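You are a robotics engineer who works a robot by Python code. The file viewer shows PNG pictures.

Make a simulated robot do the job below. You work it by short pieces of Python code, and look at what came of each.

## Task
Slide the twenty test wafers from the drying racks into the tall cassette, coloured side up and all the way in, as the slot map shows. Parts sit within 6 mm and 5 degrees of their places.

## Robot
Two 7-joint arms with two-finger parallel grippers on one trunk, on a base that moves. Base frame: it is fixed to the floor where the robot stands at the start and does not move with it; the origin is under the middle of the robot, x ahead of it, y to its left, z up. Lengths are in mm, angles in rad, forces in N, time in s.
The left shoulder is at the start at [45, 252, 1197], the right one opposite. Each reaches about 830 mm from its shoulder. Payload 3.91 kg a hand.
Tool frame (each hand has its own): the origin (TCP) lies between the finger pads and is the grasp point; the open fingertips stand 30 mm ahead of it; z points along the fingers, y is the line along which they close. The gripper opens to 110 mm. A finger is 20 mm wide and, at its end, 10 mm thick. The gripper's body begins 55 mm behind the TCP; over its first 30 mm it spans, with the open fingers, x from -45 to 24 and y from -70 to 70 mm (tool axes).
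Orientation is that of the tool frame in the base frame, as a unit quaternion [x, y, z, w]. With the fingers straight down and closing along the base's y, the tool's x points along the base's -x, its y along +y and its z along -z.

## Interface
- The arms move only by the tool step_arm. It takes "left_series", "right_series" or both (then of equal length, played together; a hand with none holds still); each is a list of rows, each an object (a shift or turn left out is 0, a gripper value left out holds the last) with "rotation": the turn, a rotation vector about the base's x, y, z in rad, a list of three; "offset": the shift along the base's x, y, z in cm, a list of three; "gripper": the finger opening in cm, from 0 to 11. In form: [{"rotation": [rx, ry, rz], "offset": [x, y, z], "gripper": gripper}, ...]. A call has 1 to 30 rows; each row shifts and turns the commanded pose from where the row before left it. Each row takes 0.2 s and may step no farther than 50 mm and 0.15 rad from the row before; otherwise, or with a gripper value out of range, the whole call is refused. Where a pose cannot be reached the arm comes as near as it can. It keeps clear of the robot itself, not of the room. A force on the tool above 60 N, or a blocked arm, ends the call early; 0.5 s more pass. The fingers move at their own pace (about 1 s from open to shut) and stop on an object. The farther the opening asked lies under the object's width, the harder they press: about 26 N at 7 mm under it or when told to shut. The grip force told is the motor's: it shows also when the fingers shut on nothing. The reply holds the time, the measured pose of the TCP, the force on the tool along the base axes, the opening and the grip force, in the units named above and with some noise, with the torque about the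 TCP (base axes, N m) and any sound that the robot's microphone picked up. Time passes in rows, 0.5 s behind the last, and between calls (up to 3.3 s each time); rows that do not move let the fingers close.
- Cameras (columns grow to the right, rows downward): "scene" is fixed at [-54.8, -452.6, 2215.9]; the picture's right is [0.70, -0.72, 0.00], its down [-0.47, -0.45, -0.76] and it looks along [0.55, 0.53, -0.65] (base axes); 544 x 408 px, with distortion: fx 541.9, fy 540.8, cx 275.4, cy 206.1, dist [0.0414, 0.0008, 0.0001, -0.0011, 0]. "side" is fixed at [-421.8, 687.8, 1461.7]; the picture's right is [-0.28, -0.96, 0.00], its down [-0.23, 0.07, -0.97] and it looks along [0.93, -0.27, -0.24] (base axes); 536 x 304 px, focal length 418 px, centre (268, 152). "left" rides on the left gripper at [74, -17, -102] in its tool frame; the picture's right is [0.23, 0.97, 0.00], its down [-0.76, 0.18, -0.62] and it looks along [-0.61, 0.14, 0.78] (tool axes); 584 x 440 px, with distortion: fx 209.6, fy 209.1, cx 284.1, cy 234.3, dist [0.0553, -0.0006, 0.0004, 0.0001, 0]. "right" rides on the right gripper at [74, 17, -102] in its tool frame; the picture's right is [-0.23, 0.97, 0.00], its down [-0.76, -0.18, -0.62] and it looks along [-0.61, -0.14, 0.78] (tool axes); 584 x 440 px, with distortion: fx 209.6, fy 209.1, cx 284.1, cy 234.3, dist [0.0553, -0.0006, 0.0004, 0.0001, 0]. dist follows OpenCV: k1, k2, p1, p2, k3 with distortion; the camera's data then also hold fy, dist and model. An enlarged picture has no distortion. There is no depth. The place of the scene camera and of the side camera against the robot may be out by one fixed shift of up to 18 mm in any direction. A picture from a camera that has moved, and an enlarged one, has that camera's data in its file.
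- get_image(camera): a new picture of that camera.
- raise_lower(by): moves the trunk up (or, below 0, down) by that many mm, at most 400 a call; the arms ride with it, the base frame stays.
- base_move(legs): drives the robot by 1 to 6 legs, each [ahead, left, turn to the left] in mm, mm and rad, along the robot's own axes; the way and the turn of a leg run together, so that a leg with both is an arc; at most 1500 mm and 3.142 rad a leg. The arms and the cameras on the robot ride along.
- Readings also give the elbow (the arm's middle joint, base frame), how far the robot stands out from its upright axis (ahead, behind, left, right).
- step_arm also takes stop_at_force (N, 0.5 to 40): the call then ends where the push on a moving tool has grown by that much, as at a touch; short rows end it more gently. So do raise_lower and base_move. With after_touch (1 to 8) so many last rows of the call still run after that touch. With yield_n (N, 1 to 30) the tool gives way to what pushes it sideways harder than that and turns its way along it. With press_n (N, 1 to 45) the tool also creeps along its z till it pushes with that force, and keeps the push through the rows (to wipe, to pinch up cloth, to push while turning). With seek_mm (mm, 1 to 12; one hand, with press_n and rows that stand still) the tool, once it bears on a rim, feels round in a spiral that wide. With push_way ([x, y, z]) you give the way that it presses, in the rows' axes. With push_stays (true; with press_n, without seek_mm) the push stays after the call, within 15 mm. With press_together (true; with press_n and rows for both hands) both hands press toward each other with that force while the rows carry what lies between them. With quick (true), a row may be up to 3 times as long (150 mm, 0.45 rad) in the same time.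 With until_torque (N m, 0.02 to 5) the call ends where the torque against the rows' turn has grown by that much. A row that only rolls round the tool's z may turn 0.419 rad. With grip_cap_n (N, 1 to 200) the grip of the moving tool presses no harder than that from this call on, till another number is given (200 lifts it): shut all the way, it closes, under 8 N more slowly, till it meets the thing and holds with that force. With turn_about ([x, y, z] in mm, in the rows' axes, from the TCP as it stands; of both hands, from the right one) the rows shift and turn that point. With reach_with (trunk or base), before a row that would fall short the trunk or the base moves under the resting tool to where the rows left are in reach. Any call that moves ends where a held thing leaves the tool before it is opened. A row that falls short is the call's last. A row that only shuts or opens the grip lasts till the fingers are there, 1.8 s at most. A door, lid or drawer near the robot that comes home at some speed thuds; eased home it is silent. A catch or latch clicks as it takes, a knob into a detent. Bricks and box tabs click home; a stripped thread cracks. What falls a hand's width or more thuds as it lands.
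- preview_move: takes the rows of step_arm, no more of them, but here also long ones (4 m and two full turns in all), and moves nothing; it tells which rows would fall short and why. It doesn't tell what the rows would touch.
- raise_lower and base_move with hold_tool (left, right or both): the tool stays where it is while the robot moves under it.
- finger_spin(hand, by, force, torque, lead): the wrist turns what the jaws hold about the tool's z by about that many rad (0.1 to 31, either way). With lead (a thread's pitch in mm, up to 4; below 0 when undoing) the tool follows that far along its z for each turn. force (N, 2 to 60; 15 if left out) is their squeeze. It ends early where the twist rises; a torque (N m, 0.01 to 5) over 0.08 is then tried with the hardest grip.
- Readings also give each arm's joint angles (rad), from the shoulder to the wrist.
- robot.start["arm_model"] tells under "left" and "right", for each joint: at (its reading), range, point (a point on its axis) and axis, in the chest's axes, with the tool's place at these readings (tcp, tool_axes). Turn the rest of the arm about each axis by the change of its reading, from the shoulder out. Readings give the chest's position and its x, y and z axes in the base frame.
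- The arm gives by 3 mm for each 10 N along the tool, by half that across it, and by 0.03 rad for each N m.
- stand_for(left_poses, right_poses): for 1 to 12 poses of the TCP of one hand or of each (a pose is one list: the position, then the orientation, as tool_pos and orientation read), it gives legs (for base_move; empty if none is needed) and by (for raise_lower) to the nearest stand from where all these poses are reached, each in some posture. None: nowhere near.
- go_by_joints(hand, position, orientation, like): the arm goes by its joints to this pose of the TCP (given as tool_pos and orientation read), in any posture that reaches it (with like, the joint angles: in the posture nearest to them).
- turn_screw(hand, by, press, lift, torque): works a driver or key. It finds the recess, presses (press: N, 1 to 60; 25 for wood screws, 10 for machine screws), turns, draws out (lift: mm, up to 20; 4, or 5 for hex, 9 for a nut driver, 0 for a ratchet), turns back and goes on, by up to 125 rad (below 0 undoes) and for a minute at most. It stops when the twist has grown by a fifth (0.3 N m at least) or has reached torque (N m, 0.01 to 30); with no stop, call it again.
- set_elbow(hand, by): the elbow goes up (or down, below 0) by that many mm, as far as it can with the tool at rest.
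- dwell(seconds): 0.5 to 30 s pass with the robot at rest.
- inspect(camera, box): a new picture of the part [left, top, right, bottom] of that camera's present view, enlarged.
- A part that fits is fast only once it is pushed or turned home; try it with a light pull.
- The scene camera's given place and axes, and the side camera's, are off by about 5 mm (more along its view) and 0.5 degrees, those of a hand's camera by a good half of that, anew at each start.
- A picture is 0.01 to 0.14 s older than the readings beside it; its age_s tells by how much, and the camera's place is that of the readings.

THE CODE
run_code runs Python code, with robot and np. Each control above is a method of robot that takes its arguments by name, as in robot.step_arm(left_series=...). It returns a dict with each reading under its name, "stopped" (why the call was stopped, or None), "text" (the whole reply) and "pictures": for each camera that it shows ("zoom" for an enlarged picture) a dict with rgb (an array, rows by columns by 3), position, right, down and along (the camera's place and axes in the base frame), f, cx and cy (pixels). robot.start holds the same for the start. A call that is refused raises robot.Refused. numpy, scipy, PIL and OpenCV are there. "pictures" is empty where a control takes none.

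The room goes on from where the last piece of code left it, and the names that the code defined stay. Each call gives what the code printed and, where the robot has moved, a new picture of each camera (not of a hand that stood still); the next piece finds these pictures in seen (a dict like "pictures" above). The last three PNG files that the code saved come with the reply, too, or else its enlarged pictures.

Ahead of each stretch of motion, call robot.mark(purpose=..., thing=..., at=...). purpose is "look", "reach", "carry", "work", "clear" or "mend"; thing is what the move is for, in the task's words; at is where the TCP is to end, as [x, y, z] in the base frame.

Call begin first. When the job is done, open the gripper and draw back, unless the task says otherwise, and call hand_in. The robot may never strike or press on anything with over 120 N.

Request:
begin()

```text
The code runs in /workdir/runs/start0.
clock: 0.0
left_tool_pos: [299.0, 311.3, 1380.6]
left_orientation: [-0.001, 1.0, 0.0, 0.0]
left_force: [-0.4, 0.0, -0.7]
left_moment: [0.01, 0.02, 0.01]
left_gripper_width: 110.0
left_grip_force: 0.0
left_joint angles: [0.307, 2.327, 0.785, 1.752, 2.522, -1.932, 0.709]
left_elbow: [77.4, 480.2, 1439.5]
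right_tool_pos: [299.1, 6.3, 1347.8]
right_orientation: [0.0, 1.0, 0.0, -0.001]
right_force: [-0.2, 0.8, 0.2]
right_moment: [0.0, -0.01, -0.02]
right_gripper_width: 110.1
right_grip_force: 0.0
right_joint angles: [2.498, 0.119, -1.122, 1.562, -0.93, 2.011, -1.414]
right_elbow: [316.3, -263.0, 1391.9]
trunk travel left (down, up): [-454.0, 60.0]
robot x, y, heading: [-6.1, 1.9, 0.001]
stands out: [389.0, 280.0, 561.0, 333.0]
chest position: [25.0, 0.4, 1204.1]
chest axes: [[0.9402, 0.0, -0.3407], [0.0, 1.0, 0.0], [0.3407, 0.0, 0.9402]]
at 0 s; pictures: scene, right, left, side
```

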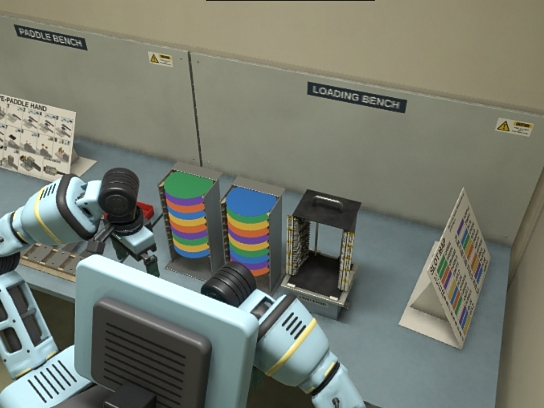

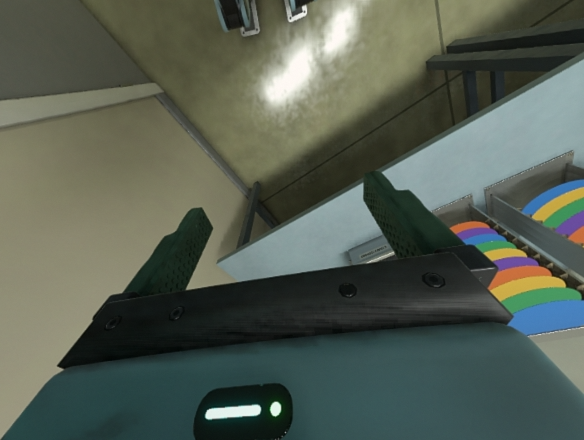

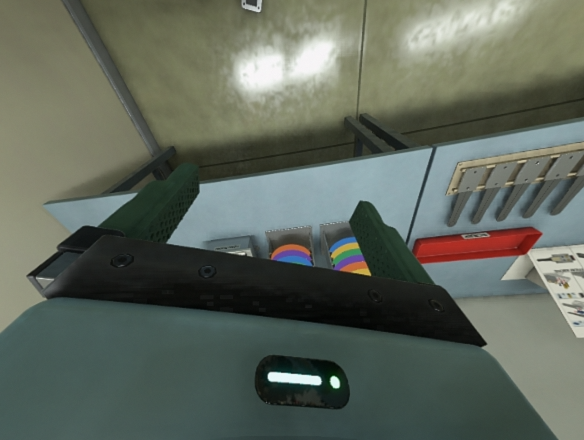

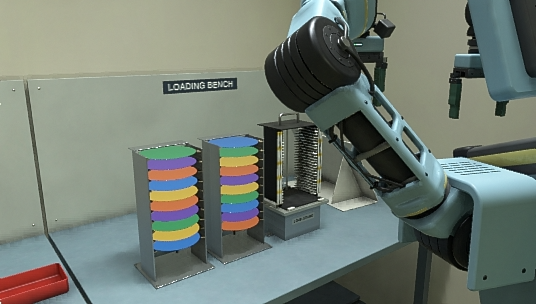

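```python
import json
print(robot.start.keys())
print(robot.start['arm_model'])
from PIL import Image
def sv(r,name,cam='zoom'):
    Image.fromarray(r['pictures'][cam]['rgb']).save(name)
r=robot.inspect(camera='scene',box=[390,180,510,360]); sv(r,'a.png'); print(r['text']); print({k:v for k,v in r['pictures']['zoom'].items() if k!='rgb'}, r['pictures']['zoom']['rgb'].shape)
r=robot.inspect(camera='scene',box=[0,85,110,190]); sv(r,'b.png')
r=robot.inspect(camera='scene',box=[150,150,370,330]); sv(r,'c.png')
```

```text
dict_keys(['stopped', 'text', 'clock', 'left_tool_pos', 'left_orientation', 'left_force', 'left_moment', 'left_gripper_width', 'left_grip_force', 'left_joint angles', 'left_elbow', 'right_tool_pos', 'right_orientation', 'right_force', 'right_moment', 'right_gripper_width', 'right_grip_force', 'right_joint angles', 'right_elbow', 'trunk travel left (down, up)', 'robot x, y, heading', 'stands out', 'chest position', 'chest axes', 'pictures', 'arm_model'])
{'left': {'at': [0.30665, 2.32565, 0.78522, 1.75283, 2.52165, -1.93138, 0.70895], 'range': [[-1.15192, 2.96706], [-0.40143, 2.56563], [-2.56563, 2.56563], [0.03491, 2.51327], [-2.86234, 2.86234], [-2.00713, 2.00713], [-3.00197, 3.00197]], 'point': [[20.0, 182.0, 0.0], [20.0, 252.0, 0.0], [-0.7, 324.7, 65.2], [-33.3, 479.9, 238.5], [17.3, 438.9, 318.1], [131.7, 311.8, 438.1], [150.4, 311.8, 386.4]], 'axis': [[0.0, -1.0, 0.0], [0.9533, 0.0, 0.3019], [0.2069, -0.7283, -0.6532], [0.8295, 0.4846, -0.2776], [-0.5476, 0.6084, -0.5745], [-0.6115, -0.7596, -0.2215], [-0.3411, 0.0006, 0.94]], 'slides': [False, False, False, False, False, False, False], 'tcp': [196.5, 311.7, 259.5], 'tool_axes': [[-0.94, -0.0009, -0.3411], [-0.0006, 1.0, -0.0008], [0.3411, -0.0006, -0.94]]}, 'right': {'at': [2.49844, 0.11938, -1.12312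, 1.56294, -0.93096, 2.00992, -1.41459], 'range': [[-1.15192, 2.96706], [-0.40143, 2.56563], [-2.56563, 2.56563], [0.03491, 2.51327], [-2.86234, 2.86234], [-2.00713, 2.00713], [-3.00197, 3.00197]], 'point': [[20.0, -182.0, 0.0], [20.0, -252.0, 0.0], [79.5, -263.9, 79.3], [209.7, -264.8, 274.8], [200.4, -180.7, 333.1], [142.5, 6.1, 406.6], [161.2, 6.1, 354.9]], 'axis': [[0.0, -1.0, 0.0], [0.8002, 0.0, -0.5998], [0.5955, -0.119, 0.7945], [-0.7522, -0.4299, 0.4994], [-0.2773, 0.894, 0.3518], [-0.9286, -0.1555, -0.337], [0.3411, 0.0002, -0.94]], 'slides': [False, False, False, False, False, False, False], 'tcp': [207.3, 6.1, 228.0], 'tool_axes': [[-0.94, 0.0002, -0.3411], [0.0001, 1.0, 0.0002], [0.3411, 0.0002, -0.94]]}}
2.28 times; it has an f, cx and cy of its own
{'position': array([ -54.8, -452.6, 2215.9]), 'right': array([ 0.696 , -0.7181,  0.    ]), 'down': array([-0.4662, -0.4518, -0.7607]), 'along': array([ 0.5462,  0.5294, -0.6492]), 'f': 1236.1, 'cx': -77.5, 'cy': 59.5, 'age_s': 0.112} (410, 544, 3)
at 0 s; pictures: a.png, b.png, c.png
```

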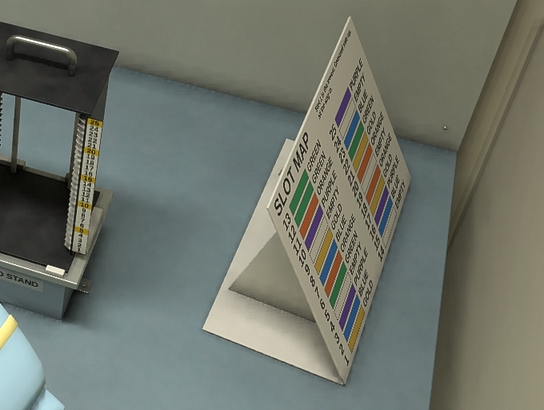

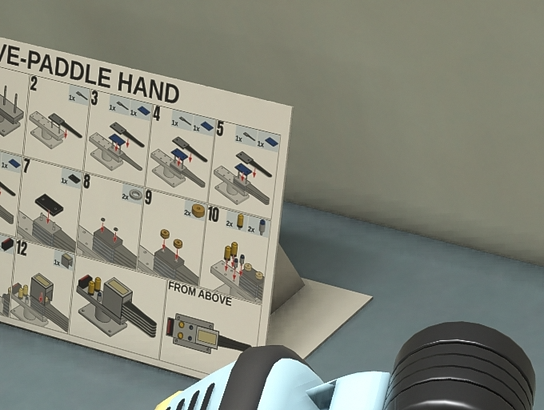

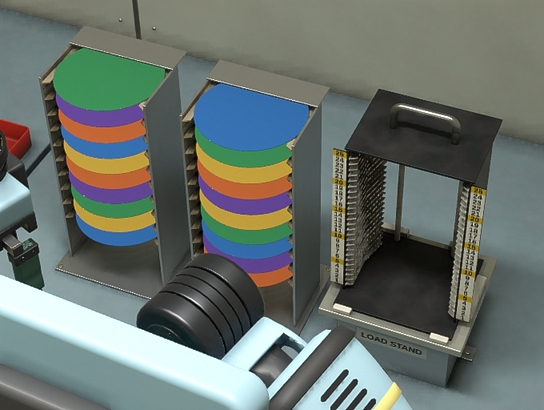

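```python
import cv2
def zoom(cam,box,name,scale=2):
    r=robot.inspect(camera=cam,box=box)
    p=r['pictures']['zoom']
    im=Image.fromarray(p['rgb'])
    im=im.resize((im.width*scale,im.height*scale),Image.LANCZOS); im.save(name)
    print(r['text'],p['f'],p['cx'],p['cy'],p['rgb'].shape)
    return p
m1=zoom('scene',[415,185,505,275],'a.png')
m2=zoom('scene',[415,260,505,350],'b.png')
c1=zoom('scene',[270,185,370,325],'c.png')
```

```text
4.56 times; it has an f, cx and cy of its own 2469.0 -565.2 95.9 (410, 544, 3)
4.56 times; it has an f, cx and cy of its own 2471.1 -565.1 -244.6 (410, 544, 3)
2.92 times; it has an f, cx and cy of its own 1584.7 141.5 61.7 (410, 544, 3)
at 0 s; pictures: a.png, b.png, c.png
```

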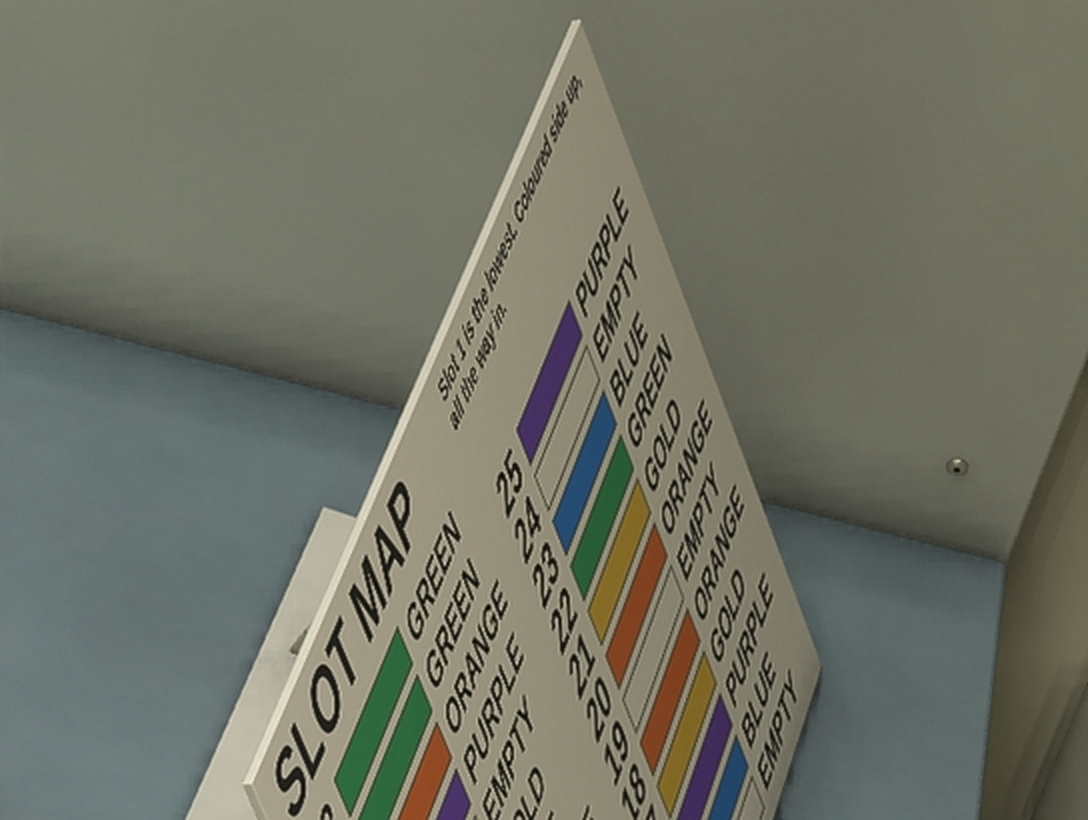

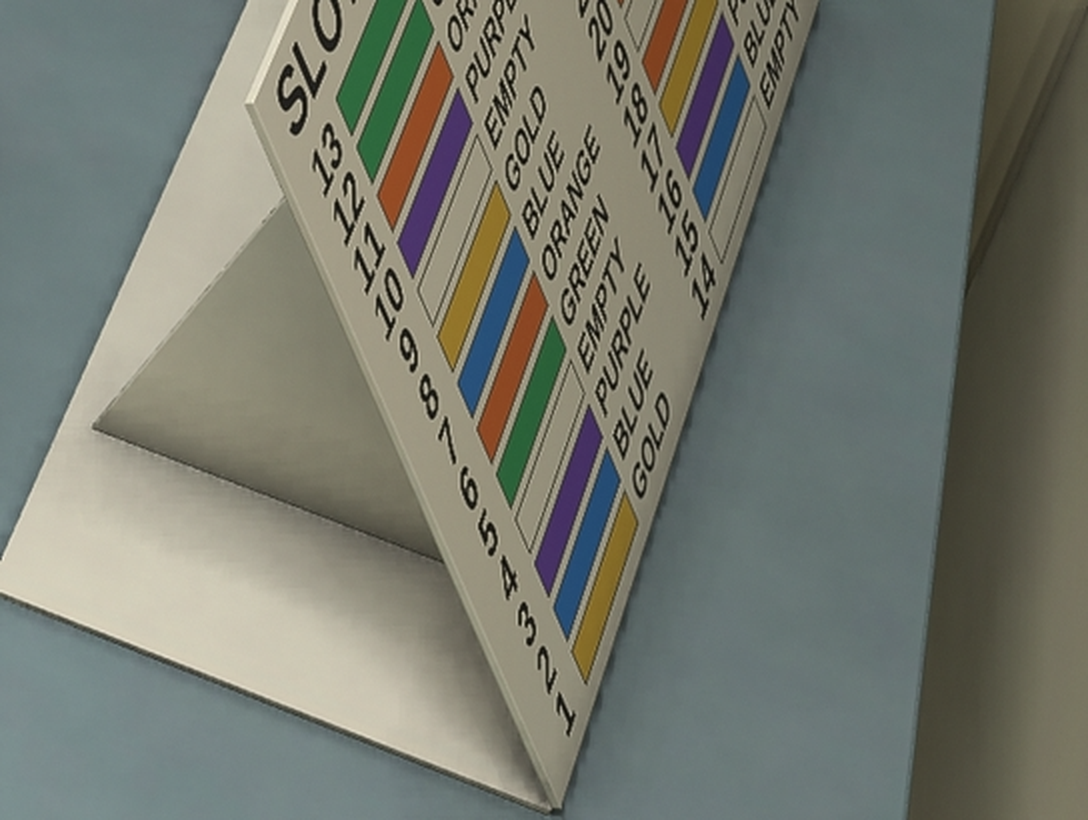

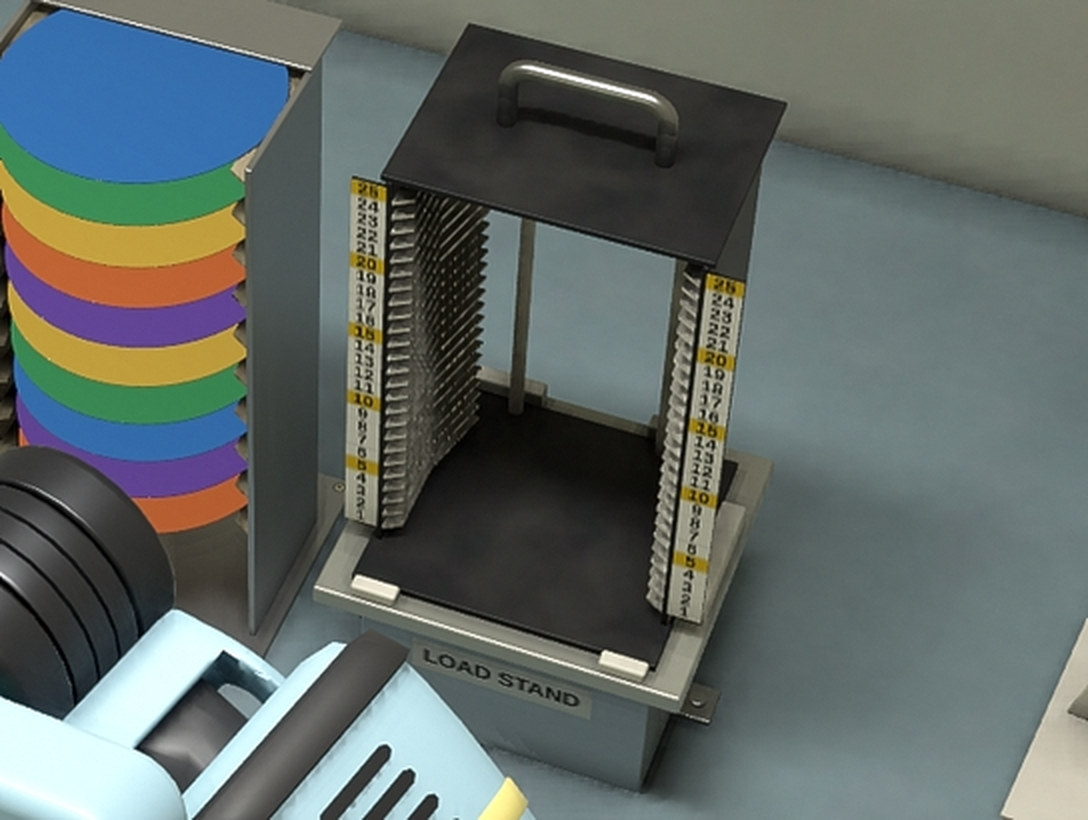

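```python
s1=zoom('side',[120,130,280,295],'a.png')
s2=zoom('side',[250,105,350,245],'b.png')
l1=zoom('left',[400,130,584,340],'c.png')
```

```text
1.84 times; it has an f, cx and cy of its own 769.4 393.3 40.5 (304, 536, 3)
2.17 times; it has an f, cx and cy of its own 906.8 198.5 102.1 (304, 536, 3)
2.16 times; it has an f, cx and cy of its own 453.7 -49.2 220.1 (443, 584, 3)
at 0 s; pictures: a.png, b.png, c.png
```

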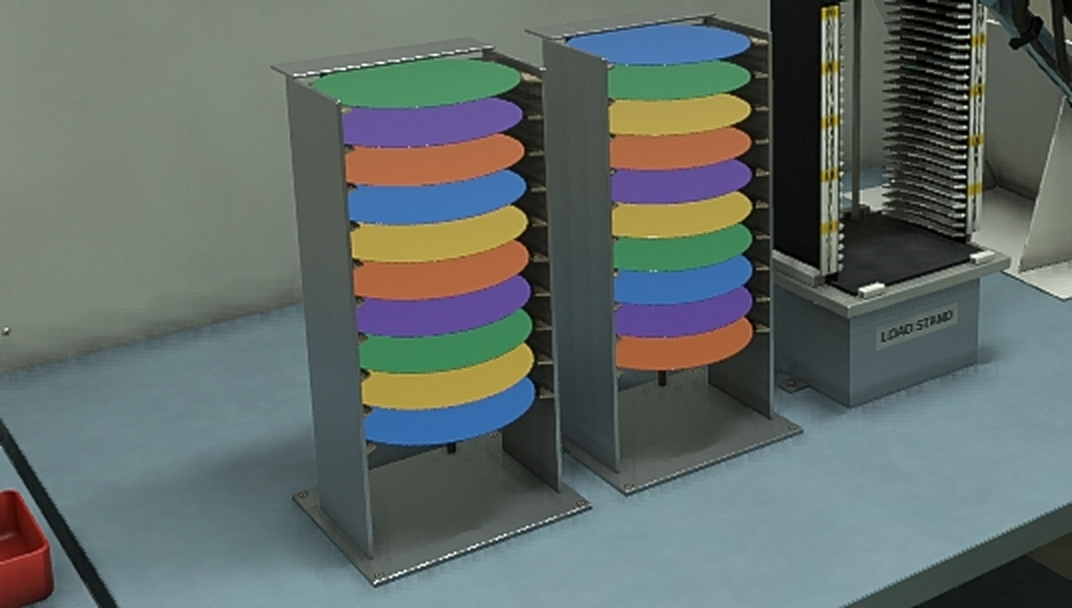

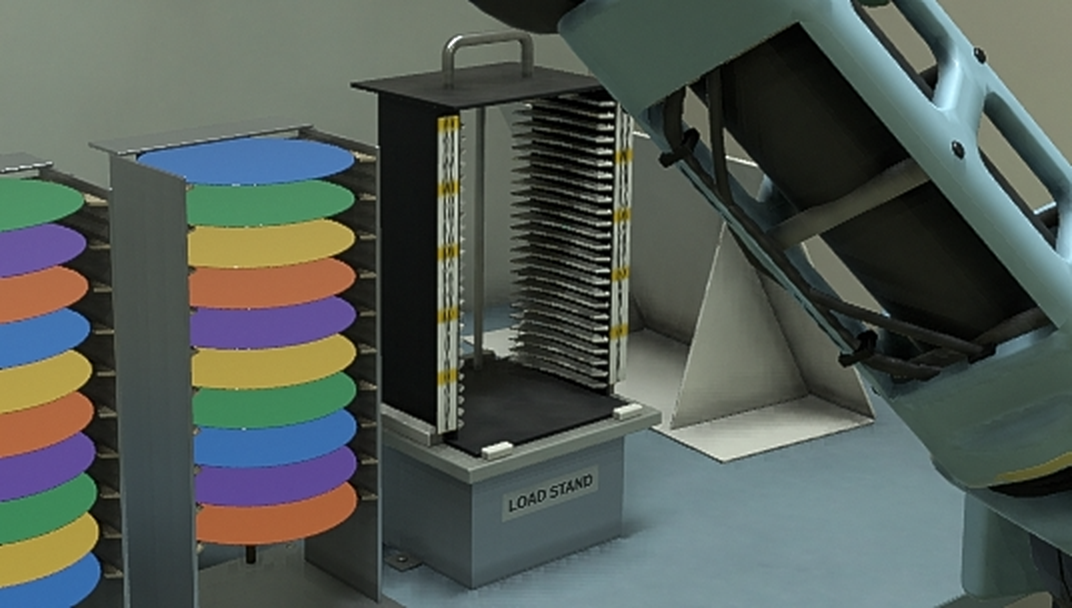

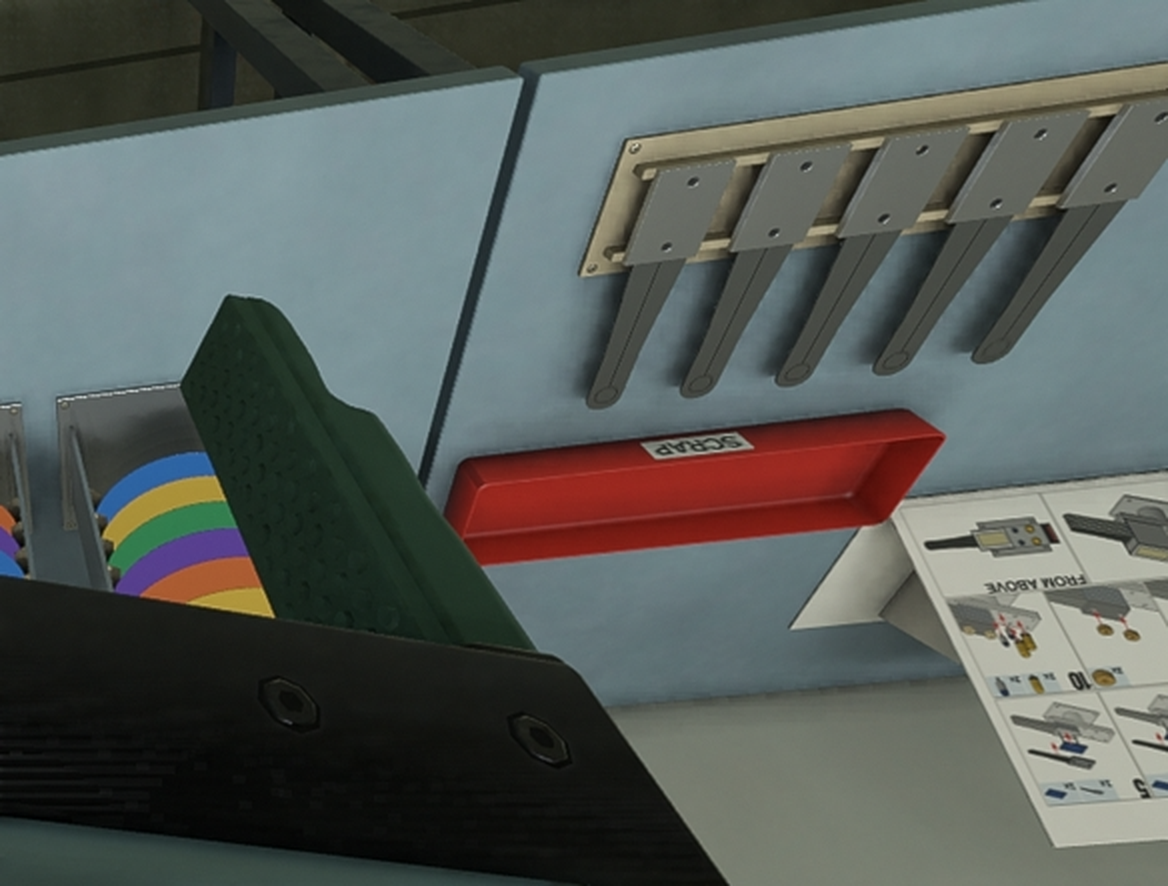

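```python
from scipy.spatial.transform import Rotation as Rot
from scipy.optimize import least_squares
np.set_printoptions(precision=2,suppress=True,linewidth=160)
for k,p in robot.start['pictures'].items():
    print(k,{a:b for a,b in p.items() if a!='rgb'})
def ray(p,u,v,s=1):
    # pixel in image upscaled by s
    u=(u+0.5)/s-0.5; v=(v+0.5)/s-0.5
    x=(u-p['cx'])/p['f']; y=(v-p['cy'])/p.get('fy',p['f'])
    if 'dist' in p and p['dist'] is not None:
        q=cv2.undistortPoints(np.array([[[x,y]]],float),np.eye(3),np.array(p['dist'],float))[0,0]; x,y=q
    d=x*np.array(p['right'])+y*np.array(p['down'])+np.array(p['along'])
    return np.array(p['position'],float),d/np.linalg.norm(d)
def proj(p,P,s=1):
    P=np.atleast_2d(np.array(P,float))-np.array(p['position'])
    z=P@np.array(p['along']); x=P@np.array(p['right'])/z; y=P@np.array(p['down'])/z
    if 'dist' in p and p['dist'] is not None:
        k1,k2,p1,p2,k3=p['dist']; r2=x*x+y*y; c=1+k1*r2+k2*r2*r2+k3*r2**3
        x,y=x*c+2*p1*x*y+p2*(r2+2*x*x), y*c+p1*(r2+2*y*y)+2*p2*x*y
    uv=np.stack([x*p['f']+p['cx'],y*p.get('fy',p['f'])+p['cy']],1)
    return (uv+0.5)*s-0.5
def tri(*rays):
    A=np.zeros((3,3));b=np.zeros(3)
    for o,d in rays:
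        M=np.eye(3)-np.outer(d,d);A+=M;b+=M@o
    P=np.linalg.solve(A,b)
    return P,[round(float(np.linalg.norm(np.cross(P-o,d))),1) for o,d in rays]
def onz(r,z):
    o,d=r; return o+d*(z-o[2])/d[2]
ca=zoom('scene',[278,184,368,252],'a.png')
cb=zoom('scene',[272,252,362,320],'b.png')
cc=zoom('side',[245,108,335,159],'c.png')
```

```text
scene {'position': array([ -54.8, -452.6, 2215.9]), 'right': array([ 0.7 , -0.72,  0.  ]), 'down': array([-0.47, -0.45, -0.76]), 'along': array([ 0.55,  0.53, -0.65]), 'f': 541.9, 'cx': 275.4, 'cy': 206.1, 'fy': 540.8, 'dist': array([ 0.04,  0.  ,  0.  , -0.  ,  0.  ]), 'model': 'radial', 'age_s': 0.112}
right {'position': array([ 224.1,   22.4, 1450.3]), 'right': array([ 0.23,  0.97, -0.  ]), 'down': array([ 0.76, -0.18,  0.62]), 'along': array([ 0.61, -0.14, -0.78]), 'f': 209.6, 'cx': 284.1, 'cy': 234.3, 'fy': 209.1, 'dist': array([ 0.06, -0.  ,  0.  ,  0.  ,  0.  ]), 'model': 'radial', 'age_s': 0.042}
left {'position': array([ 227.6,  294.5, 1483.6]), 'right': array([-0.23,  0.97, -0.  ]), 'down': array([0.76, 0.18, 0.62]), 'along': array([ 0.61,  0.14, -0.78]), 'f': 209.6, 'cx': 284.1, 'cy': 234.3, 'fy': 209.1, 'dist': array([ 0.06, -0.  ,  0.  ,  0.  ,  0.  ]), 'model': 'radial', 'age_s': 0.03}
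side {'position': array([-421.8,  687.8, 1461.7]), 'right': array([-0.28, -0.96,  0.  ]), 'down': array([-0.23,  0.07, -0.97]), 'along': array([ 0.93, -0.27, -0.24]), 'f': 417.6, 'cx': 268.0, 'cy': 152.0, 'age_s': 0.106}
6.01 times; it has an f, cx and cy of its own 3259.0 -14.1 132.9 (410, 544, 3)
6.02 times; it has an f, cx and cy of its own 3262.8 21.5 -276.6 (410, 544, 3)
5.96 times; it has an f, cx and cy of its own 2487.1 137.0 262.2 (304, 536, 3)
at 0 s; pictures: a.png, b.png, c.png
```

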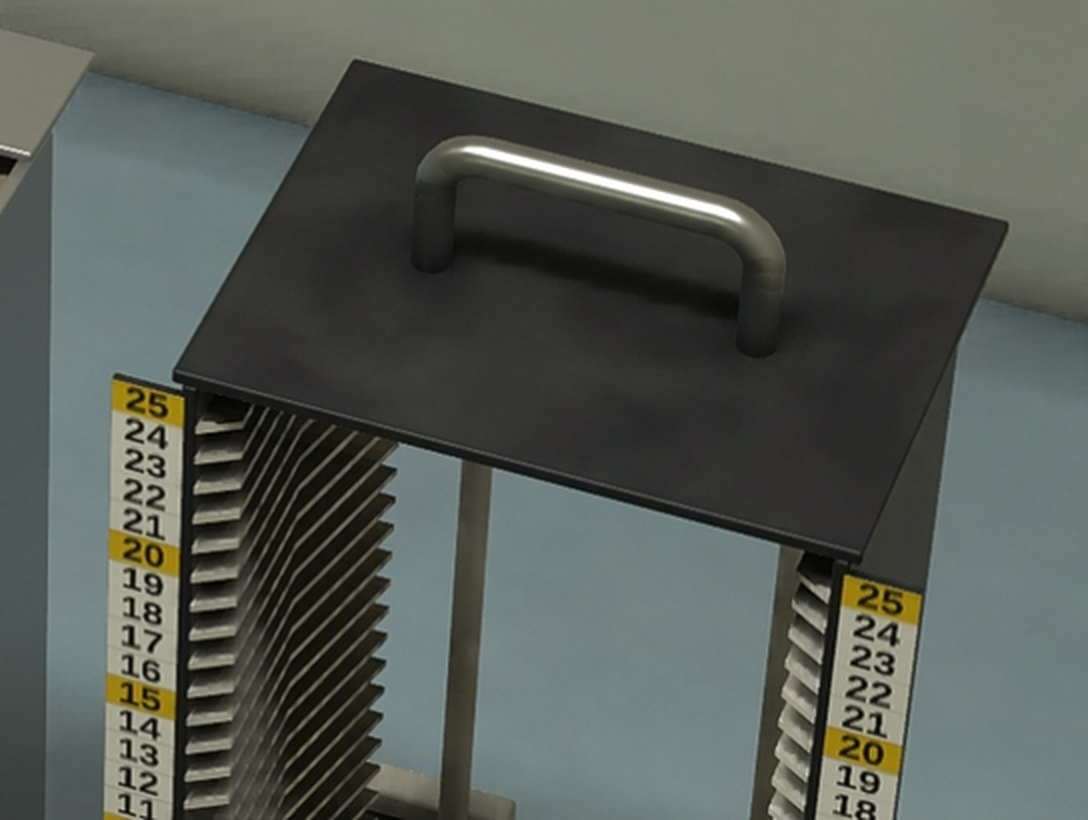

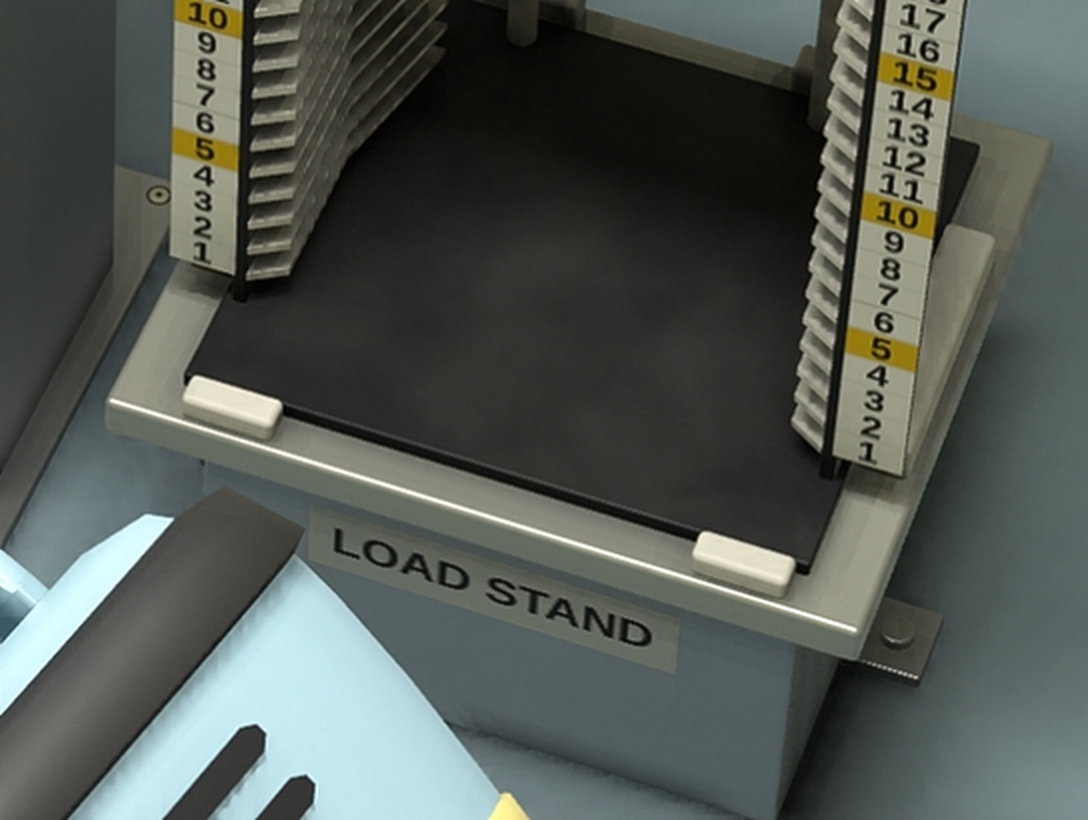

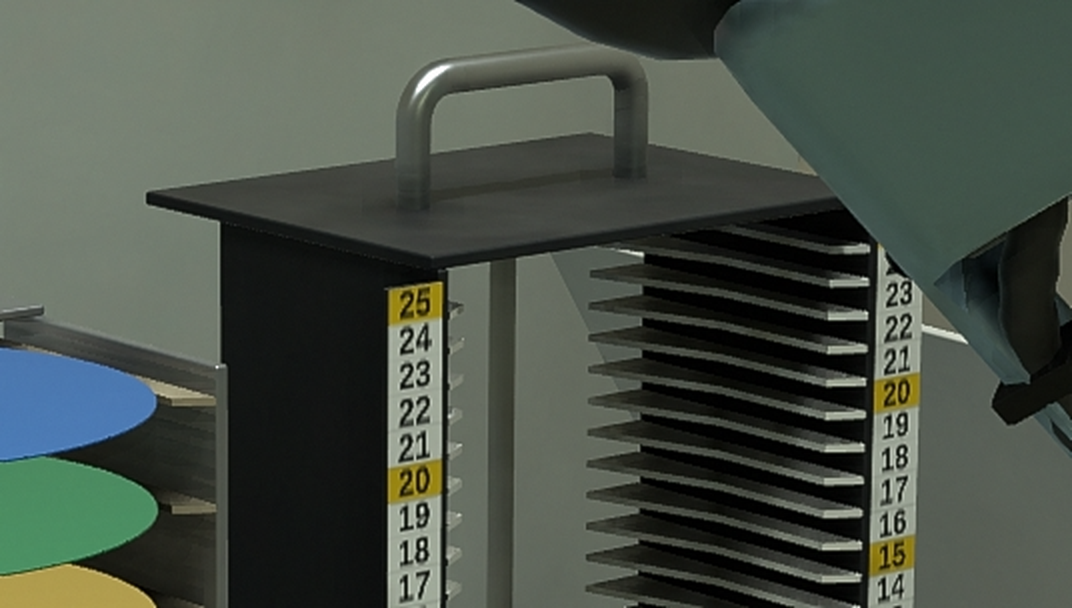

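```python
cd=zoom('side',[245,155,335,206],'a.png')
ce=zoom('side',[245,192,335,243],'b.png')
ra=zoom('scene',[150,155,290,260],'c.png')
```

```text
5.96 times; it has an f, cx and cy of its own 2487.1 137.0 -17.7 (304, 536, 3)
5.96 times; it has an f, cx and cy of its own 2487.1 137.0 -238.1 (304, 536, 3)
3.89 times; it has an f, cx and cy of its own 2109.8 486.9 199.3 (410, 544, 3)
at 0 s; pictures: a.png, b.png, c.png
```

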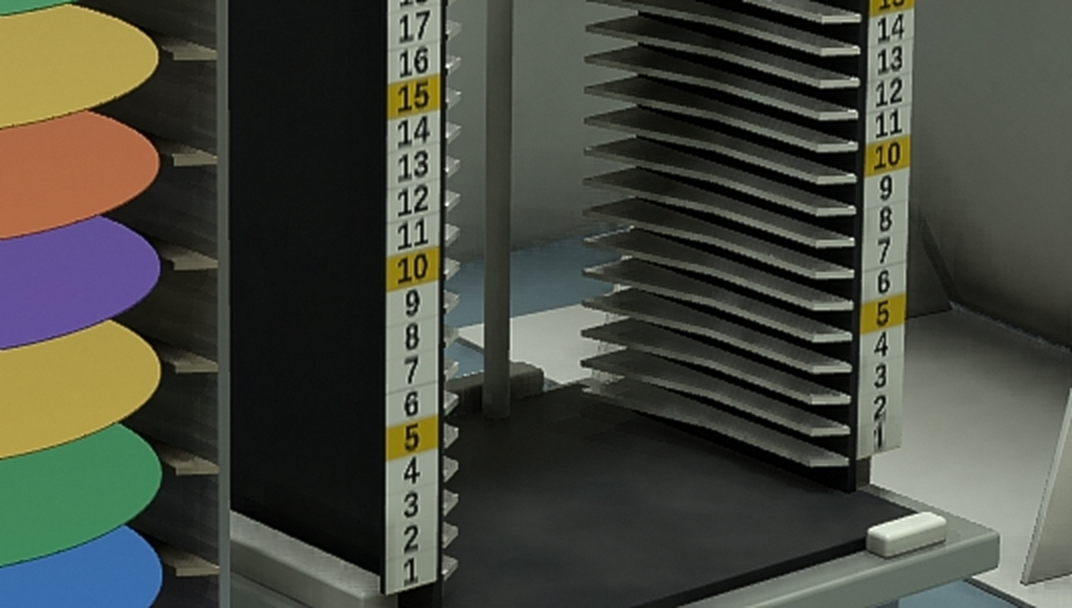

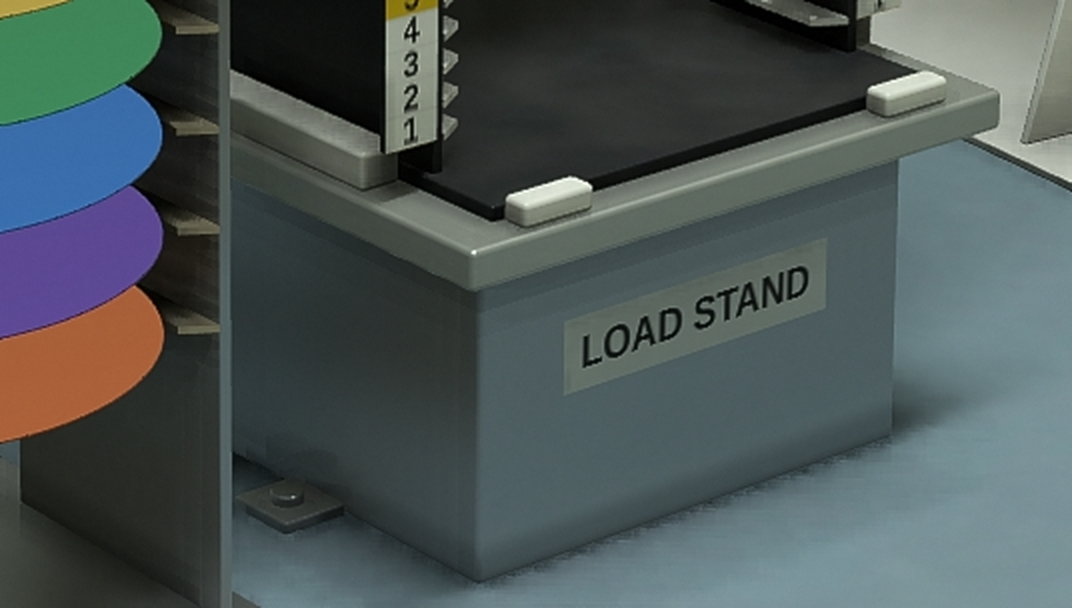

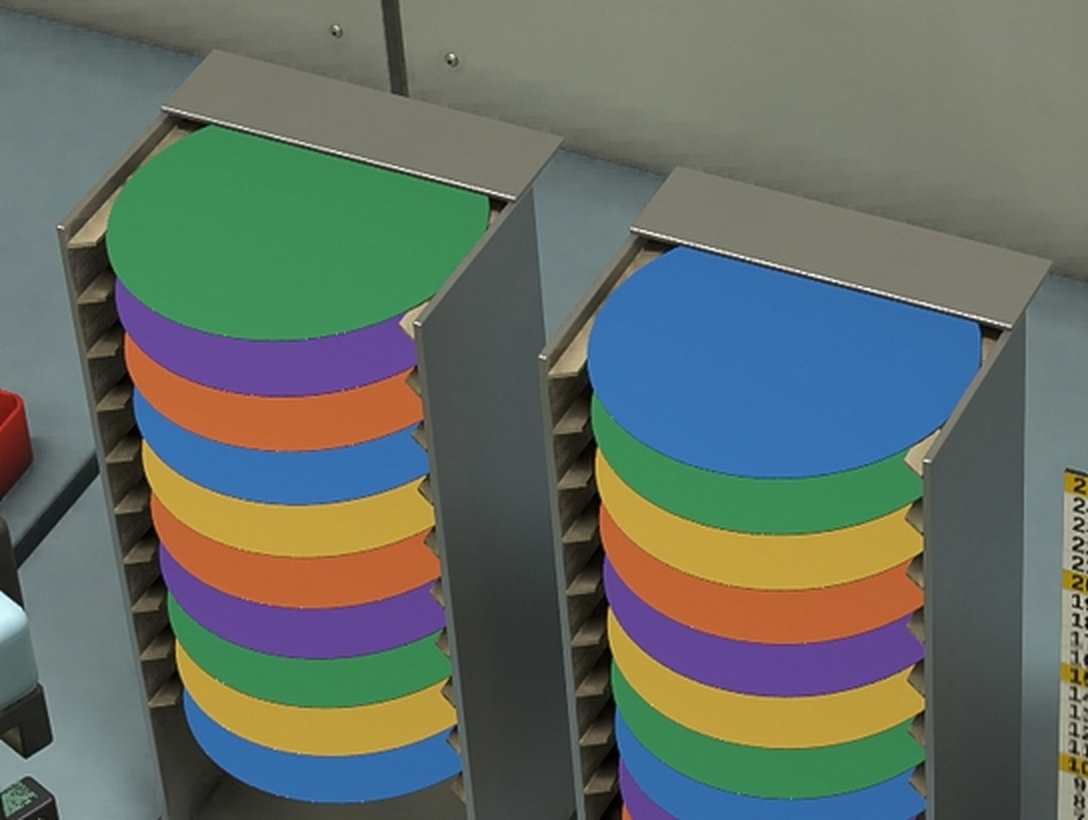

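```python
pts={
'top_BL':((ca,353,60),(cc,147,192)),
'top_FL':((ca,174,372),(cc,433,259)),
'top_BR':((ca,1008,223),(cc,590,133)),
'L25':((ca,147,403),(cc,415,303)),
'L20':((ca,142,553),(cc,414,482)),
'L15':((ca,140,696),(cd,413,97)),
'L10':((cb,207,17),(cd,412,268)),
'L5':((cb,204,149),(cd,411,438)),
'L1':((cb,202,251),(cd,411,571)),
'R20':((ca,861,751),(cc,896,392)),
'R15':((cb,914,77),(cc,892,555)),
'R10':((cb,897,215),(cd,887,156)),
'R5':((cb,881,349),(cd,882,314)),
'R1':((cb,868,452),(cd,879,438)),
'stand_FL':((cb,109,400),(ce,474,254)),
'stand_FR':((cb,858,632),(ce,997,93)),
'rodL':((cb,522,38),(cd,496,414)),
'A_frontL':((ra,61,227),(s1,337,104)),
'A_topBL':((ra,212,50),(s1,271,67)),
'B_topBL':((ra,678,166),(s1,526,30)),
'B_frontL':((ra,542,357),(s1,606,63)),
'B_frontR':((ra,927,461),(cc,221,366)),
}
for k,(a,b) in pts.items():
    print(k,*tri(ray(a[0],a[1],a[2],2),ray(b[0],b[1],b[2],2)))
```

```text
top_BL [ 901.62  344.2  1219.37] [2.6, 2.6]
top_FL [ 786.8   297.64 1219.12] [2.6, 2.6]
top_BR [ 963.24  191.69 1219.19] [2.8, 2.8]
L25 [ 783.9   303.25 1208.2 ] [2.3, 2.3]
L20 [ 783.5   303.4  1160.67] [2.4, 2.4]
L15 [ 783.83  303.31 1113.23] [2.5, 2.5]
L10 [ 783.3   303.31 1066.05] [2.3, 2.3]
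L5 [ 783.43  303.42 1018.5 ] [2.6, 2.6]
L1 [783.44 303.31 980.73] [2.8, 2.8]
R20 [ 849.19  139.74 1160.84] [2.5, 2.5]
R15 [ 848.73  139.78 1113.56] [2.7, 2.7]
R10 [ 848.92  139.87 1066.  ] [2.9, 2.9]
R5 [ 849.08  139.84 1018.36] [2.9, 2.9]
R1 [848.84 139.76 980.62] [3.0, 3.0]
stand_FL [744.06 298.31 959.97] [2.8, 2.8]
stand_FR [817.49 115.72 959.73] [2.9, 2.9]
rodL [ 862.12  263.54 1007.16] [17.7, 17.7]
A_frontL [ 626.21  702.12 1198.29] [2.0, 2.0]
A_topBL [ 737.14  748.18 1201.96] [2.5, 2.5]
B_topBL [ 816.05  553.39 1202.14] [2.8, 2.8]
B_frontL [ 703.57  507.3  1197.44] [3.4, 3.4]
B_frontR [ 761.19  361.66 1199.62] [2.2, 2.2]
at 0 s; pictures: none, as the robot has not moved
```

```python
YAW=np.radians(21.8)
def Rz(a): return Rot.from_euler('z',a).as_matrix()
RB=Rz(YAW)
toB=lambda P:np.array(P)@RB
toW=lambda P:np.array(P)@RB.T
for k,(a,b) in pts.items():
    print(k,toB(tri(ray(a[0],a[1],a[2],2),ray(b[0],b[1],b[2],2))[0]))
S0=robot.start['pictures']
print('stand foot FR',toB(tri(ray(cb,775,818,2),ray(ce,890,436,2))[0]))
zt=870
for uv in [(265,303),(400,243)]: print('edge',toB(onz(ray(S0['side'],*uv),zt)))
print('edge',toB(onz(ray(S0['scene'],70,298),zt)),toB(onz(ray(S0['scene'],365,403),zt)))
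zb=963
print('plate FL',toB(onz(ray(cb,185,372,2),zb)),'FR',toB(onz(ray(cb,810,567,2),zb)),'BR',toB(onz(ray(cb,979,143,2),zb)),'rodL',toB(onz(ray(cb,522,36,2),zb)))
print('side: plate FL',toB(onz(ray(ce,493,209,2),zb)),'rod',toB(onz(ray(cd,496,414,2),zb)))
print('wall foot L',toB(onz(ray(cb,240,300,2),zb)),toB(onz(ray(ce,437,171,2),zb)),'R',toB(onz(ray(cb,826,477,2),zb)),toB(onz(ray(cd,852,490,2),zb)))
a=zoom('side',[125,138,215,189],'a.png'); sA1=a
a=zoom('side',[125,215,215,266],'b.png'); sA2=a
a=zoom('scene',[155,160,230,228],'c.png'); cA1=a
```

```text
top_BL [ 964.97  -15.25 1219.37]
top_FL [ 841.07  -15.84 1219.12]
top_BR [ 965.54 -179.74 1219.19]
L25 [ 840.46   -9.55 1208.2 ]
L20 [ 840.15   -9.26 1160.67]
L15 [ 840.41   -9.47 1113.23]
L10 [ 839.92   -9.27 1066.05]
L5 [ 840.09   -9.22 1018.5 ]
L1 [840.05  -9.32 980.73]
R20 [ 840.35 -185.62 1160.84]
R15 [ 839.94 -185.41 1113.56]
R10 [ 840.16 -185.4  1066.  ]
R5 [ 840.29 -185.48 1018.36]
R1 [ 840.04 -185.47  980.62]
stand_FL [801.63   0.65 959.97]
stand_FR [ 802.   -196.15  959.73]
rodL [ 898.34  -75.47 1007.16]
A_frontL [ 842.17  419.35 1198.29]
A_topBL [ 962.28  420.93 1201.96]
B_topBL [ 963.21  210.76 1202.14]
B_frontL [ 841.65  209.73 1197.44]
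B_frontR [ 841.06   53.12 1199.62]
stand foot FR [ 822.18 -176.82  852.  ]
edge [564.38 258.75 870.  ]
edge [ 556.3  -267.61  870.  ]
edge [577.07 630.07 870.  ] [ 580.13 -330.9   870.  ]
plate FL [818.55 -13.04 963.  ] FR [ 817.87 -178.54  963.  ] BR [ 971.86 -177.2   963.  ] rodL [963.35 -53.19 963.  ]
side: plate FL [811.5  -16.88 963.  ] rod [ 957.2  -141.87  963.  ]
wall foot L [846.63 -17.2  963.  ] [841.99 -22.75 963.  ] R [ 847.02 -173.68  963.  ] [ 842.   -180.08  963.  ]
5.96 times; it has an f, cx and cy of its own 2487.1 851.6 83.5 (304, 536, 3)
5.96 times; it has an f, cx and cy of its own 2487.1 851.6 -375.1 (304, 536, 3)
6.01 times; it has an f, cx and cy of its own 3259.0 769.2 277.5 (410, 544, 3)
at 0 s; pictures: a.png, b.png, c.png
```

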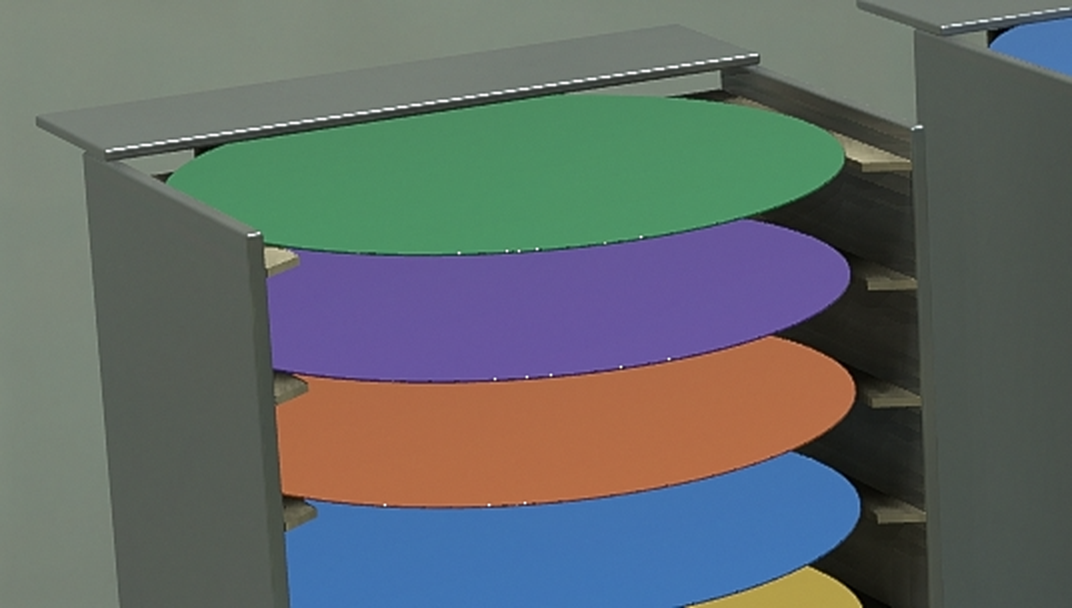

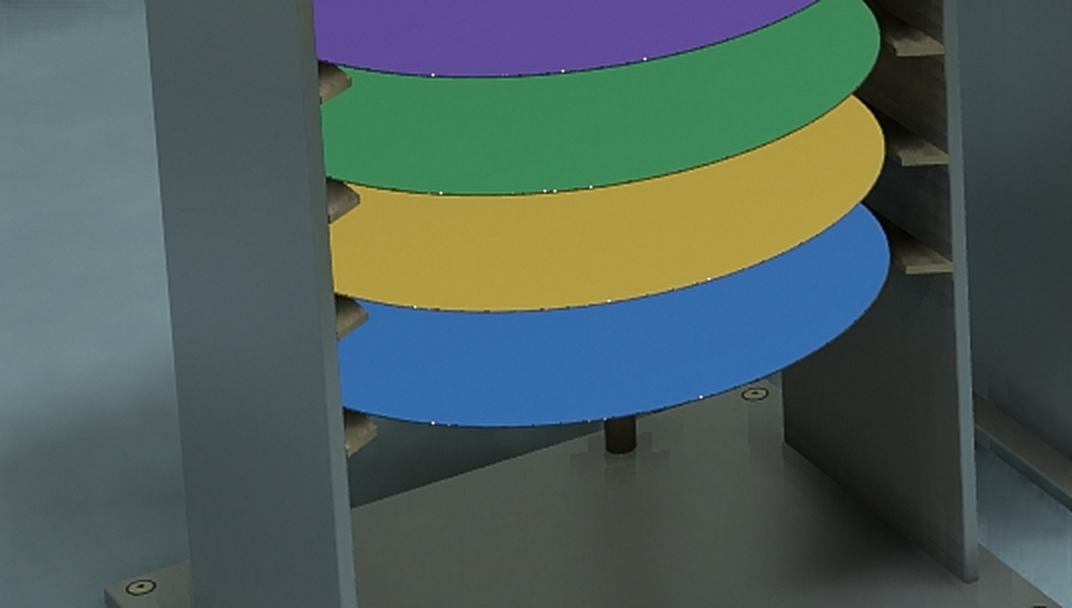

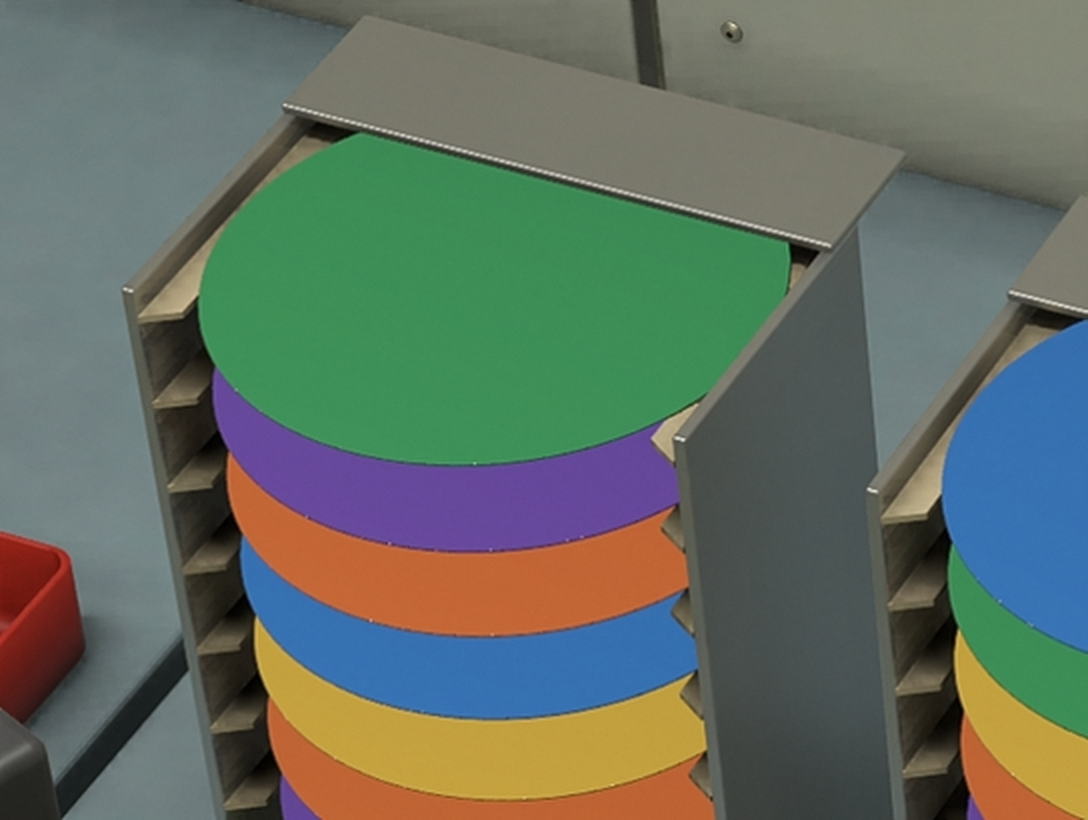

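```python
def grab(cam,box):
    return robot.inspect(camera=cam,box=box)['pictures']['zoom']
import colorsys
def classify(rgb):
    hsv=cv2.cvtColor(cv2.GaussianBlur(rgb,(3,3),0.6),cv2.COLOR_RGB2HSV).astype(int)
    H=hsv[...,0]*2;S=hsv[...,1];V=hsv[...,2]
    L=np.zeros(H.shape,int)
    ok=(S>105)&(V>70)
    L[ok&(H>115)&(H<165)]=1 # green
    L[(S>90)&(V>70)&(H>245)&(H<285)]=2 # purple
    L[ok&(H>8)&(H<28)]=3 # orange
    L[(S>135)&(V>90)&(H>200)&(H<225)]=4 # blue
    L[(S>125)&(V>110)&(H>38)&(H<56)]=5 # gold
    return L
CI={'green':1,'purple':2,'orange':3,'blue':4,'gold':5}
RA=['green','purple','orange','blue','gold','orange','purple','green','gold','blue']
RBk=['blue','green','gold','orange','purple','gold','green','blue','purple','orange']
views=[grab('scene',[155,160,290,290]),grab('side',[140,135,270,200]),grab('side',[140,190,270,255])]
def circ(c,R,ang): return np.stack([c[0]+R*np.cos(ang),c[1]+R*np.sin(ang),np.full(len(ang),c[2])],1)
def draw(p,polys,name,s=2,dots=None):
    im=cv2.resize(p['rgb'],None,fx=s,fy=s,interpolation=cv2.INTER_CUBIC).copy()
    for P in polys:
        uv=proj(p,toW(P),s)
        cv2.polylines(im,[np.round(uv*16).astype(np.int32)],False,(255,0,0),1,cv2.LINE_AA,4)
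    Image.fromarray(im).save(name)
ang=np.linspace(0,2*np.pi,100)
polys=[circ([892,y,1190-28*i],75,ang) for y in (341,131) for i in range(10)]
for v,n in zip(views,'abc'): draw(v,polys,n+'.png')
```

```text
at 0 s; pictures: a.png, b.png, c.png
```

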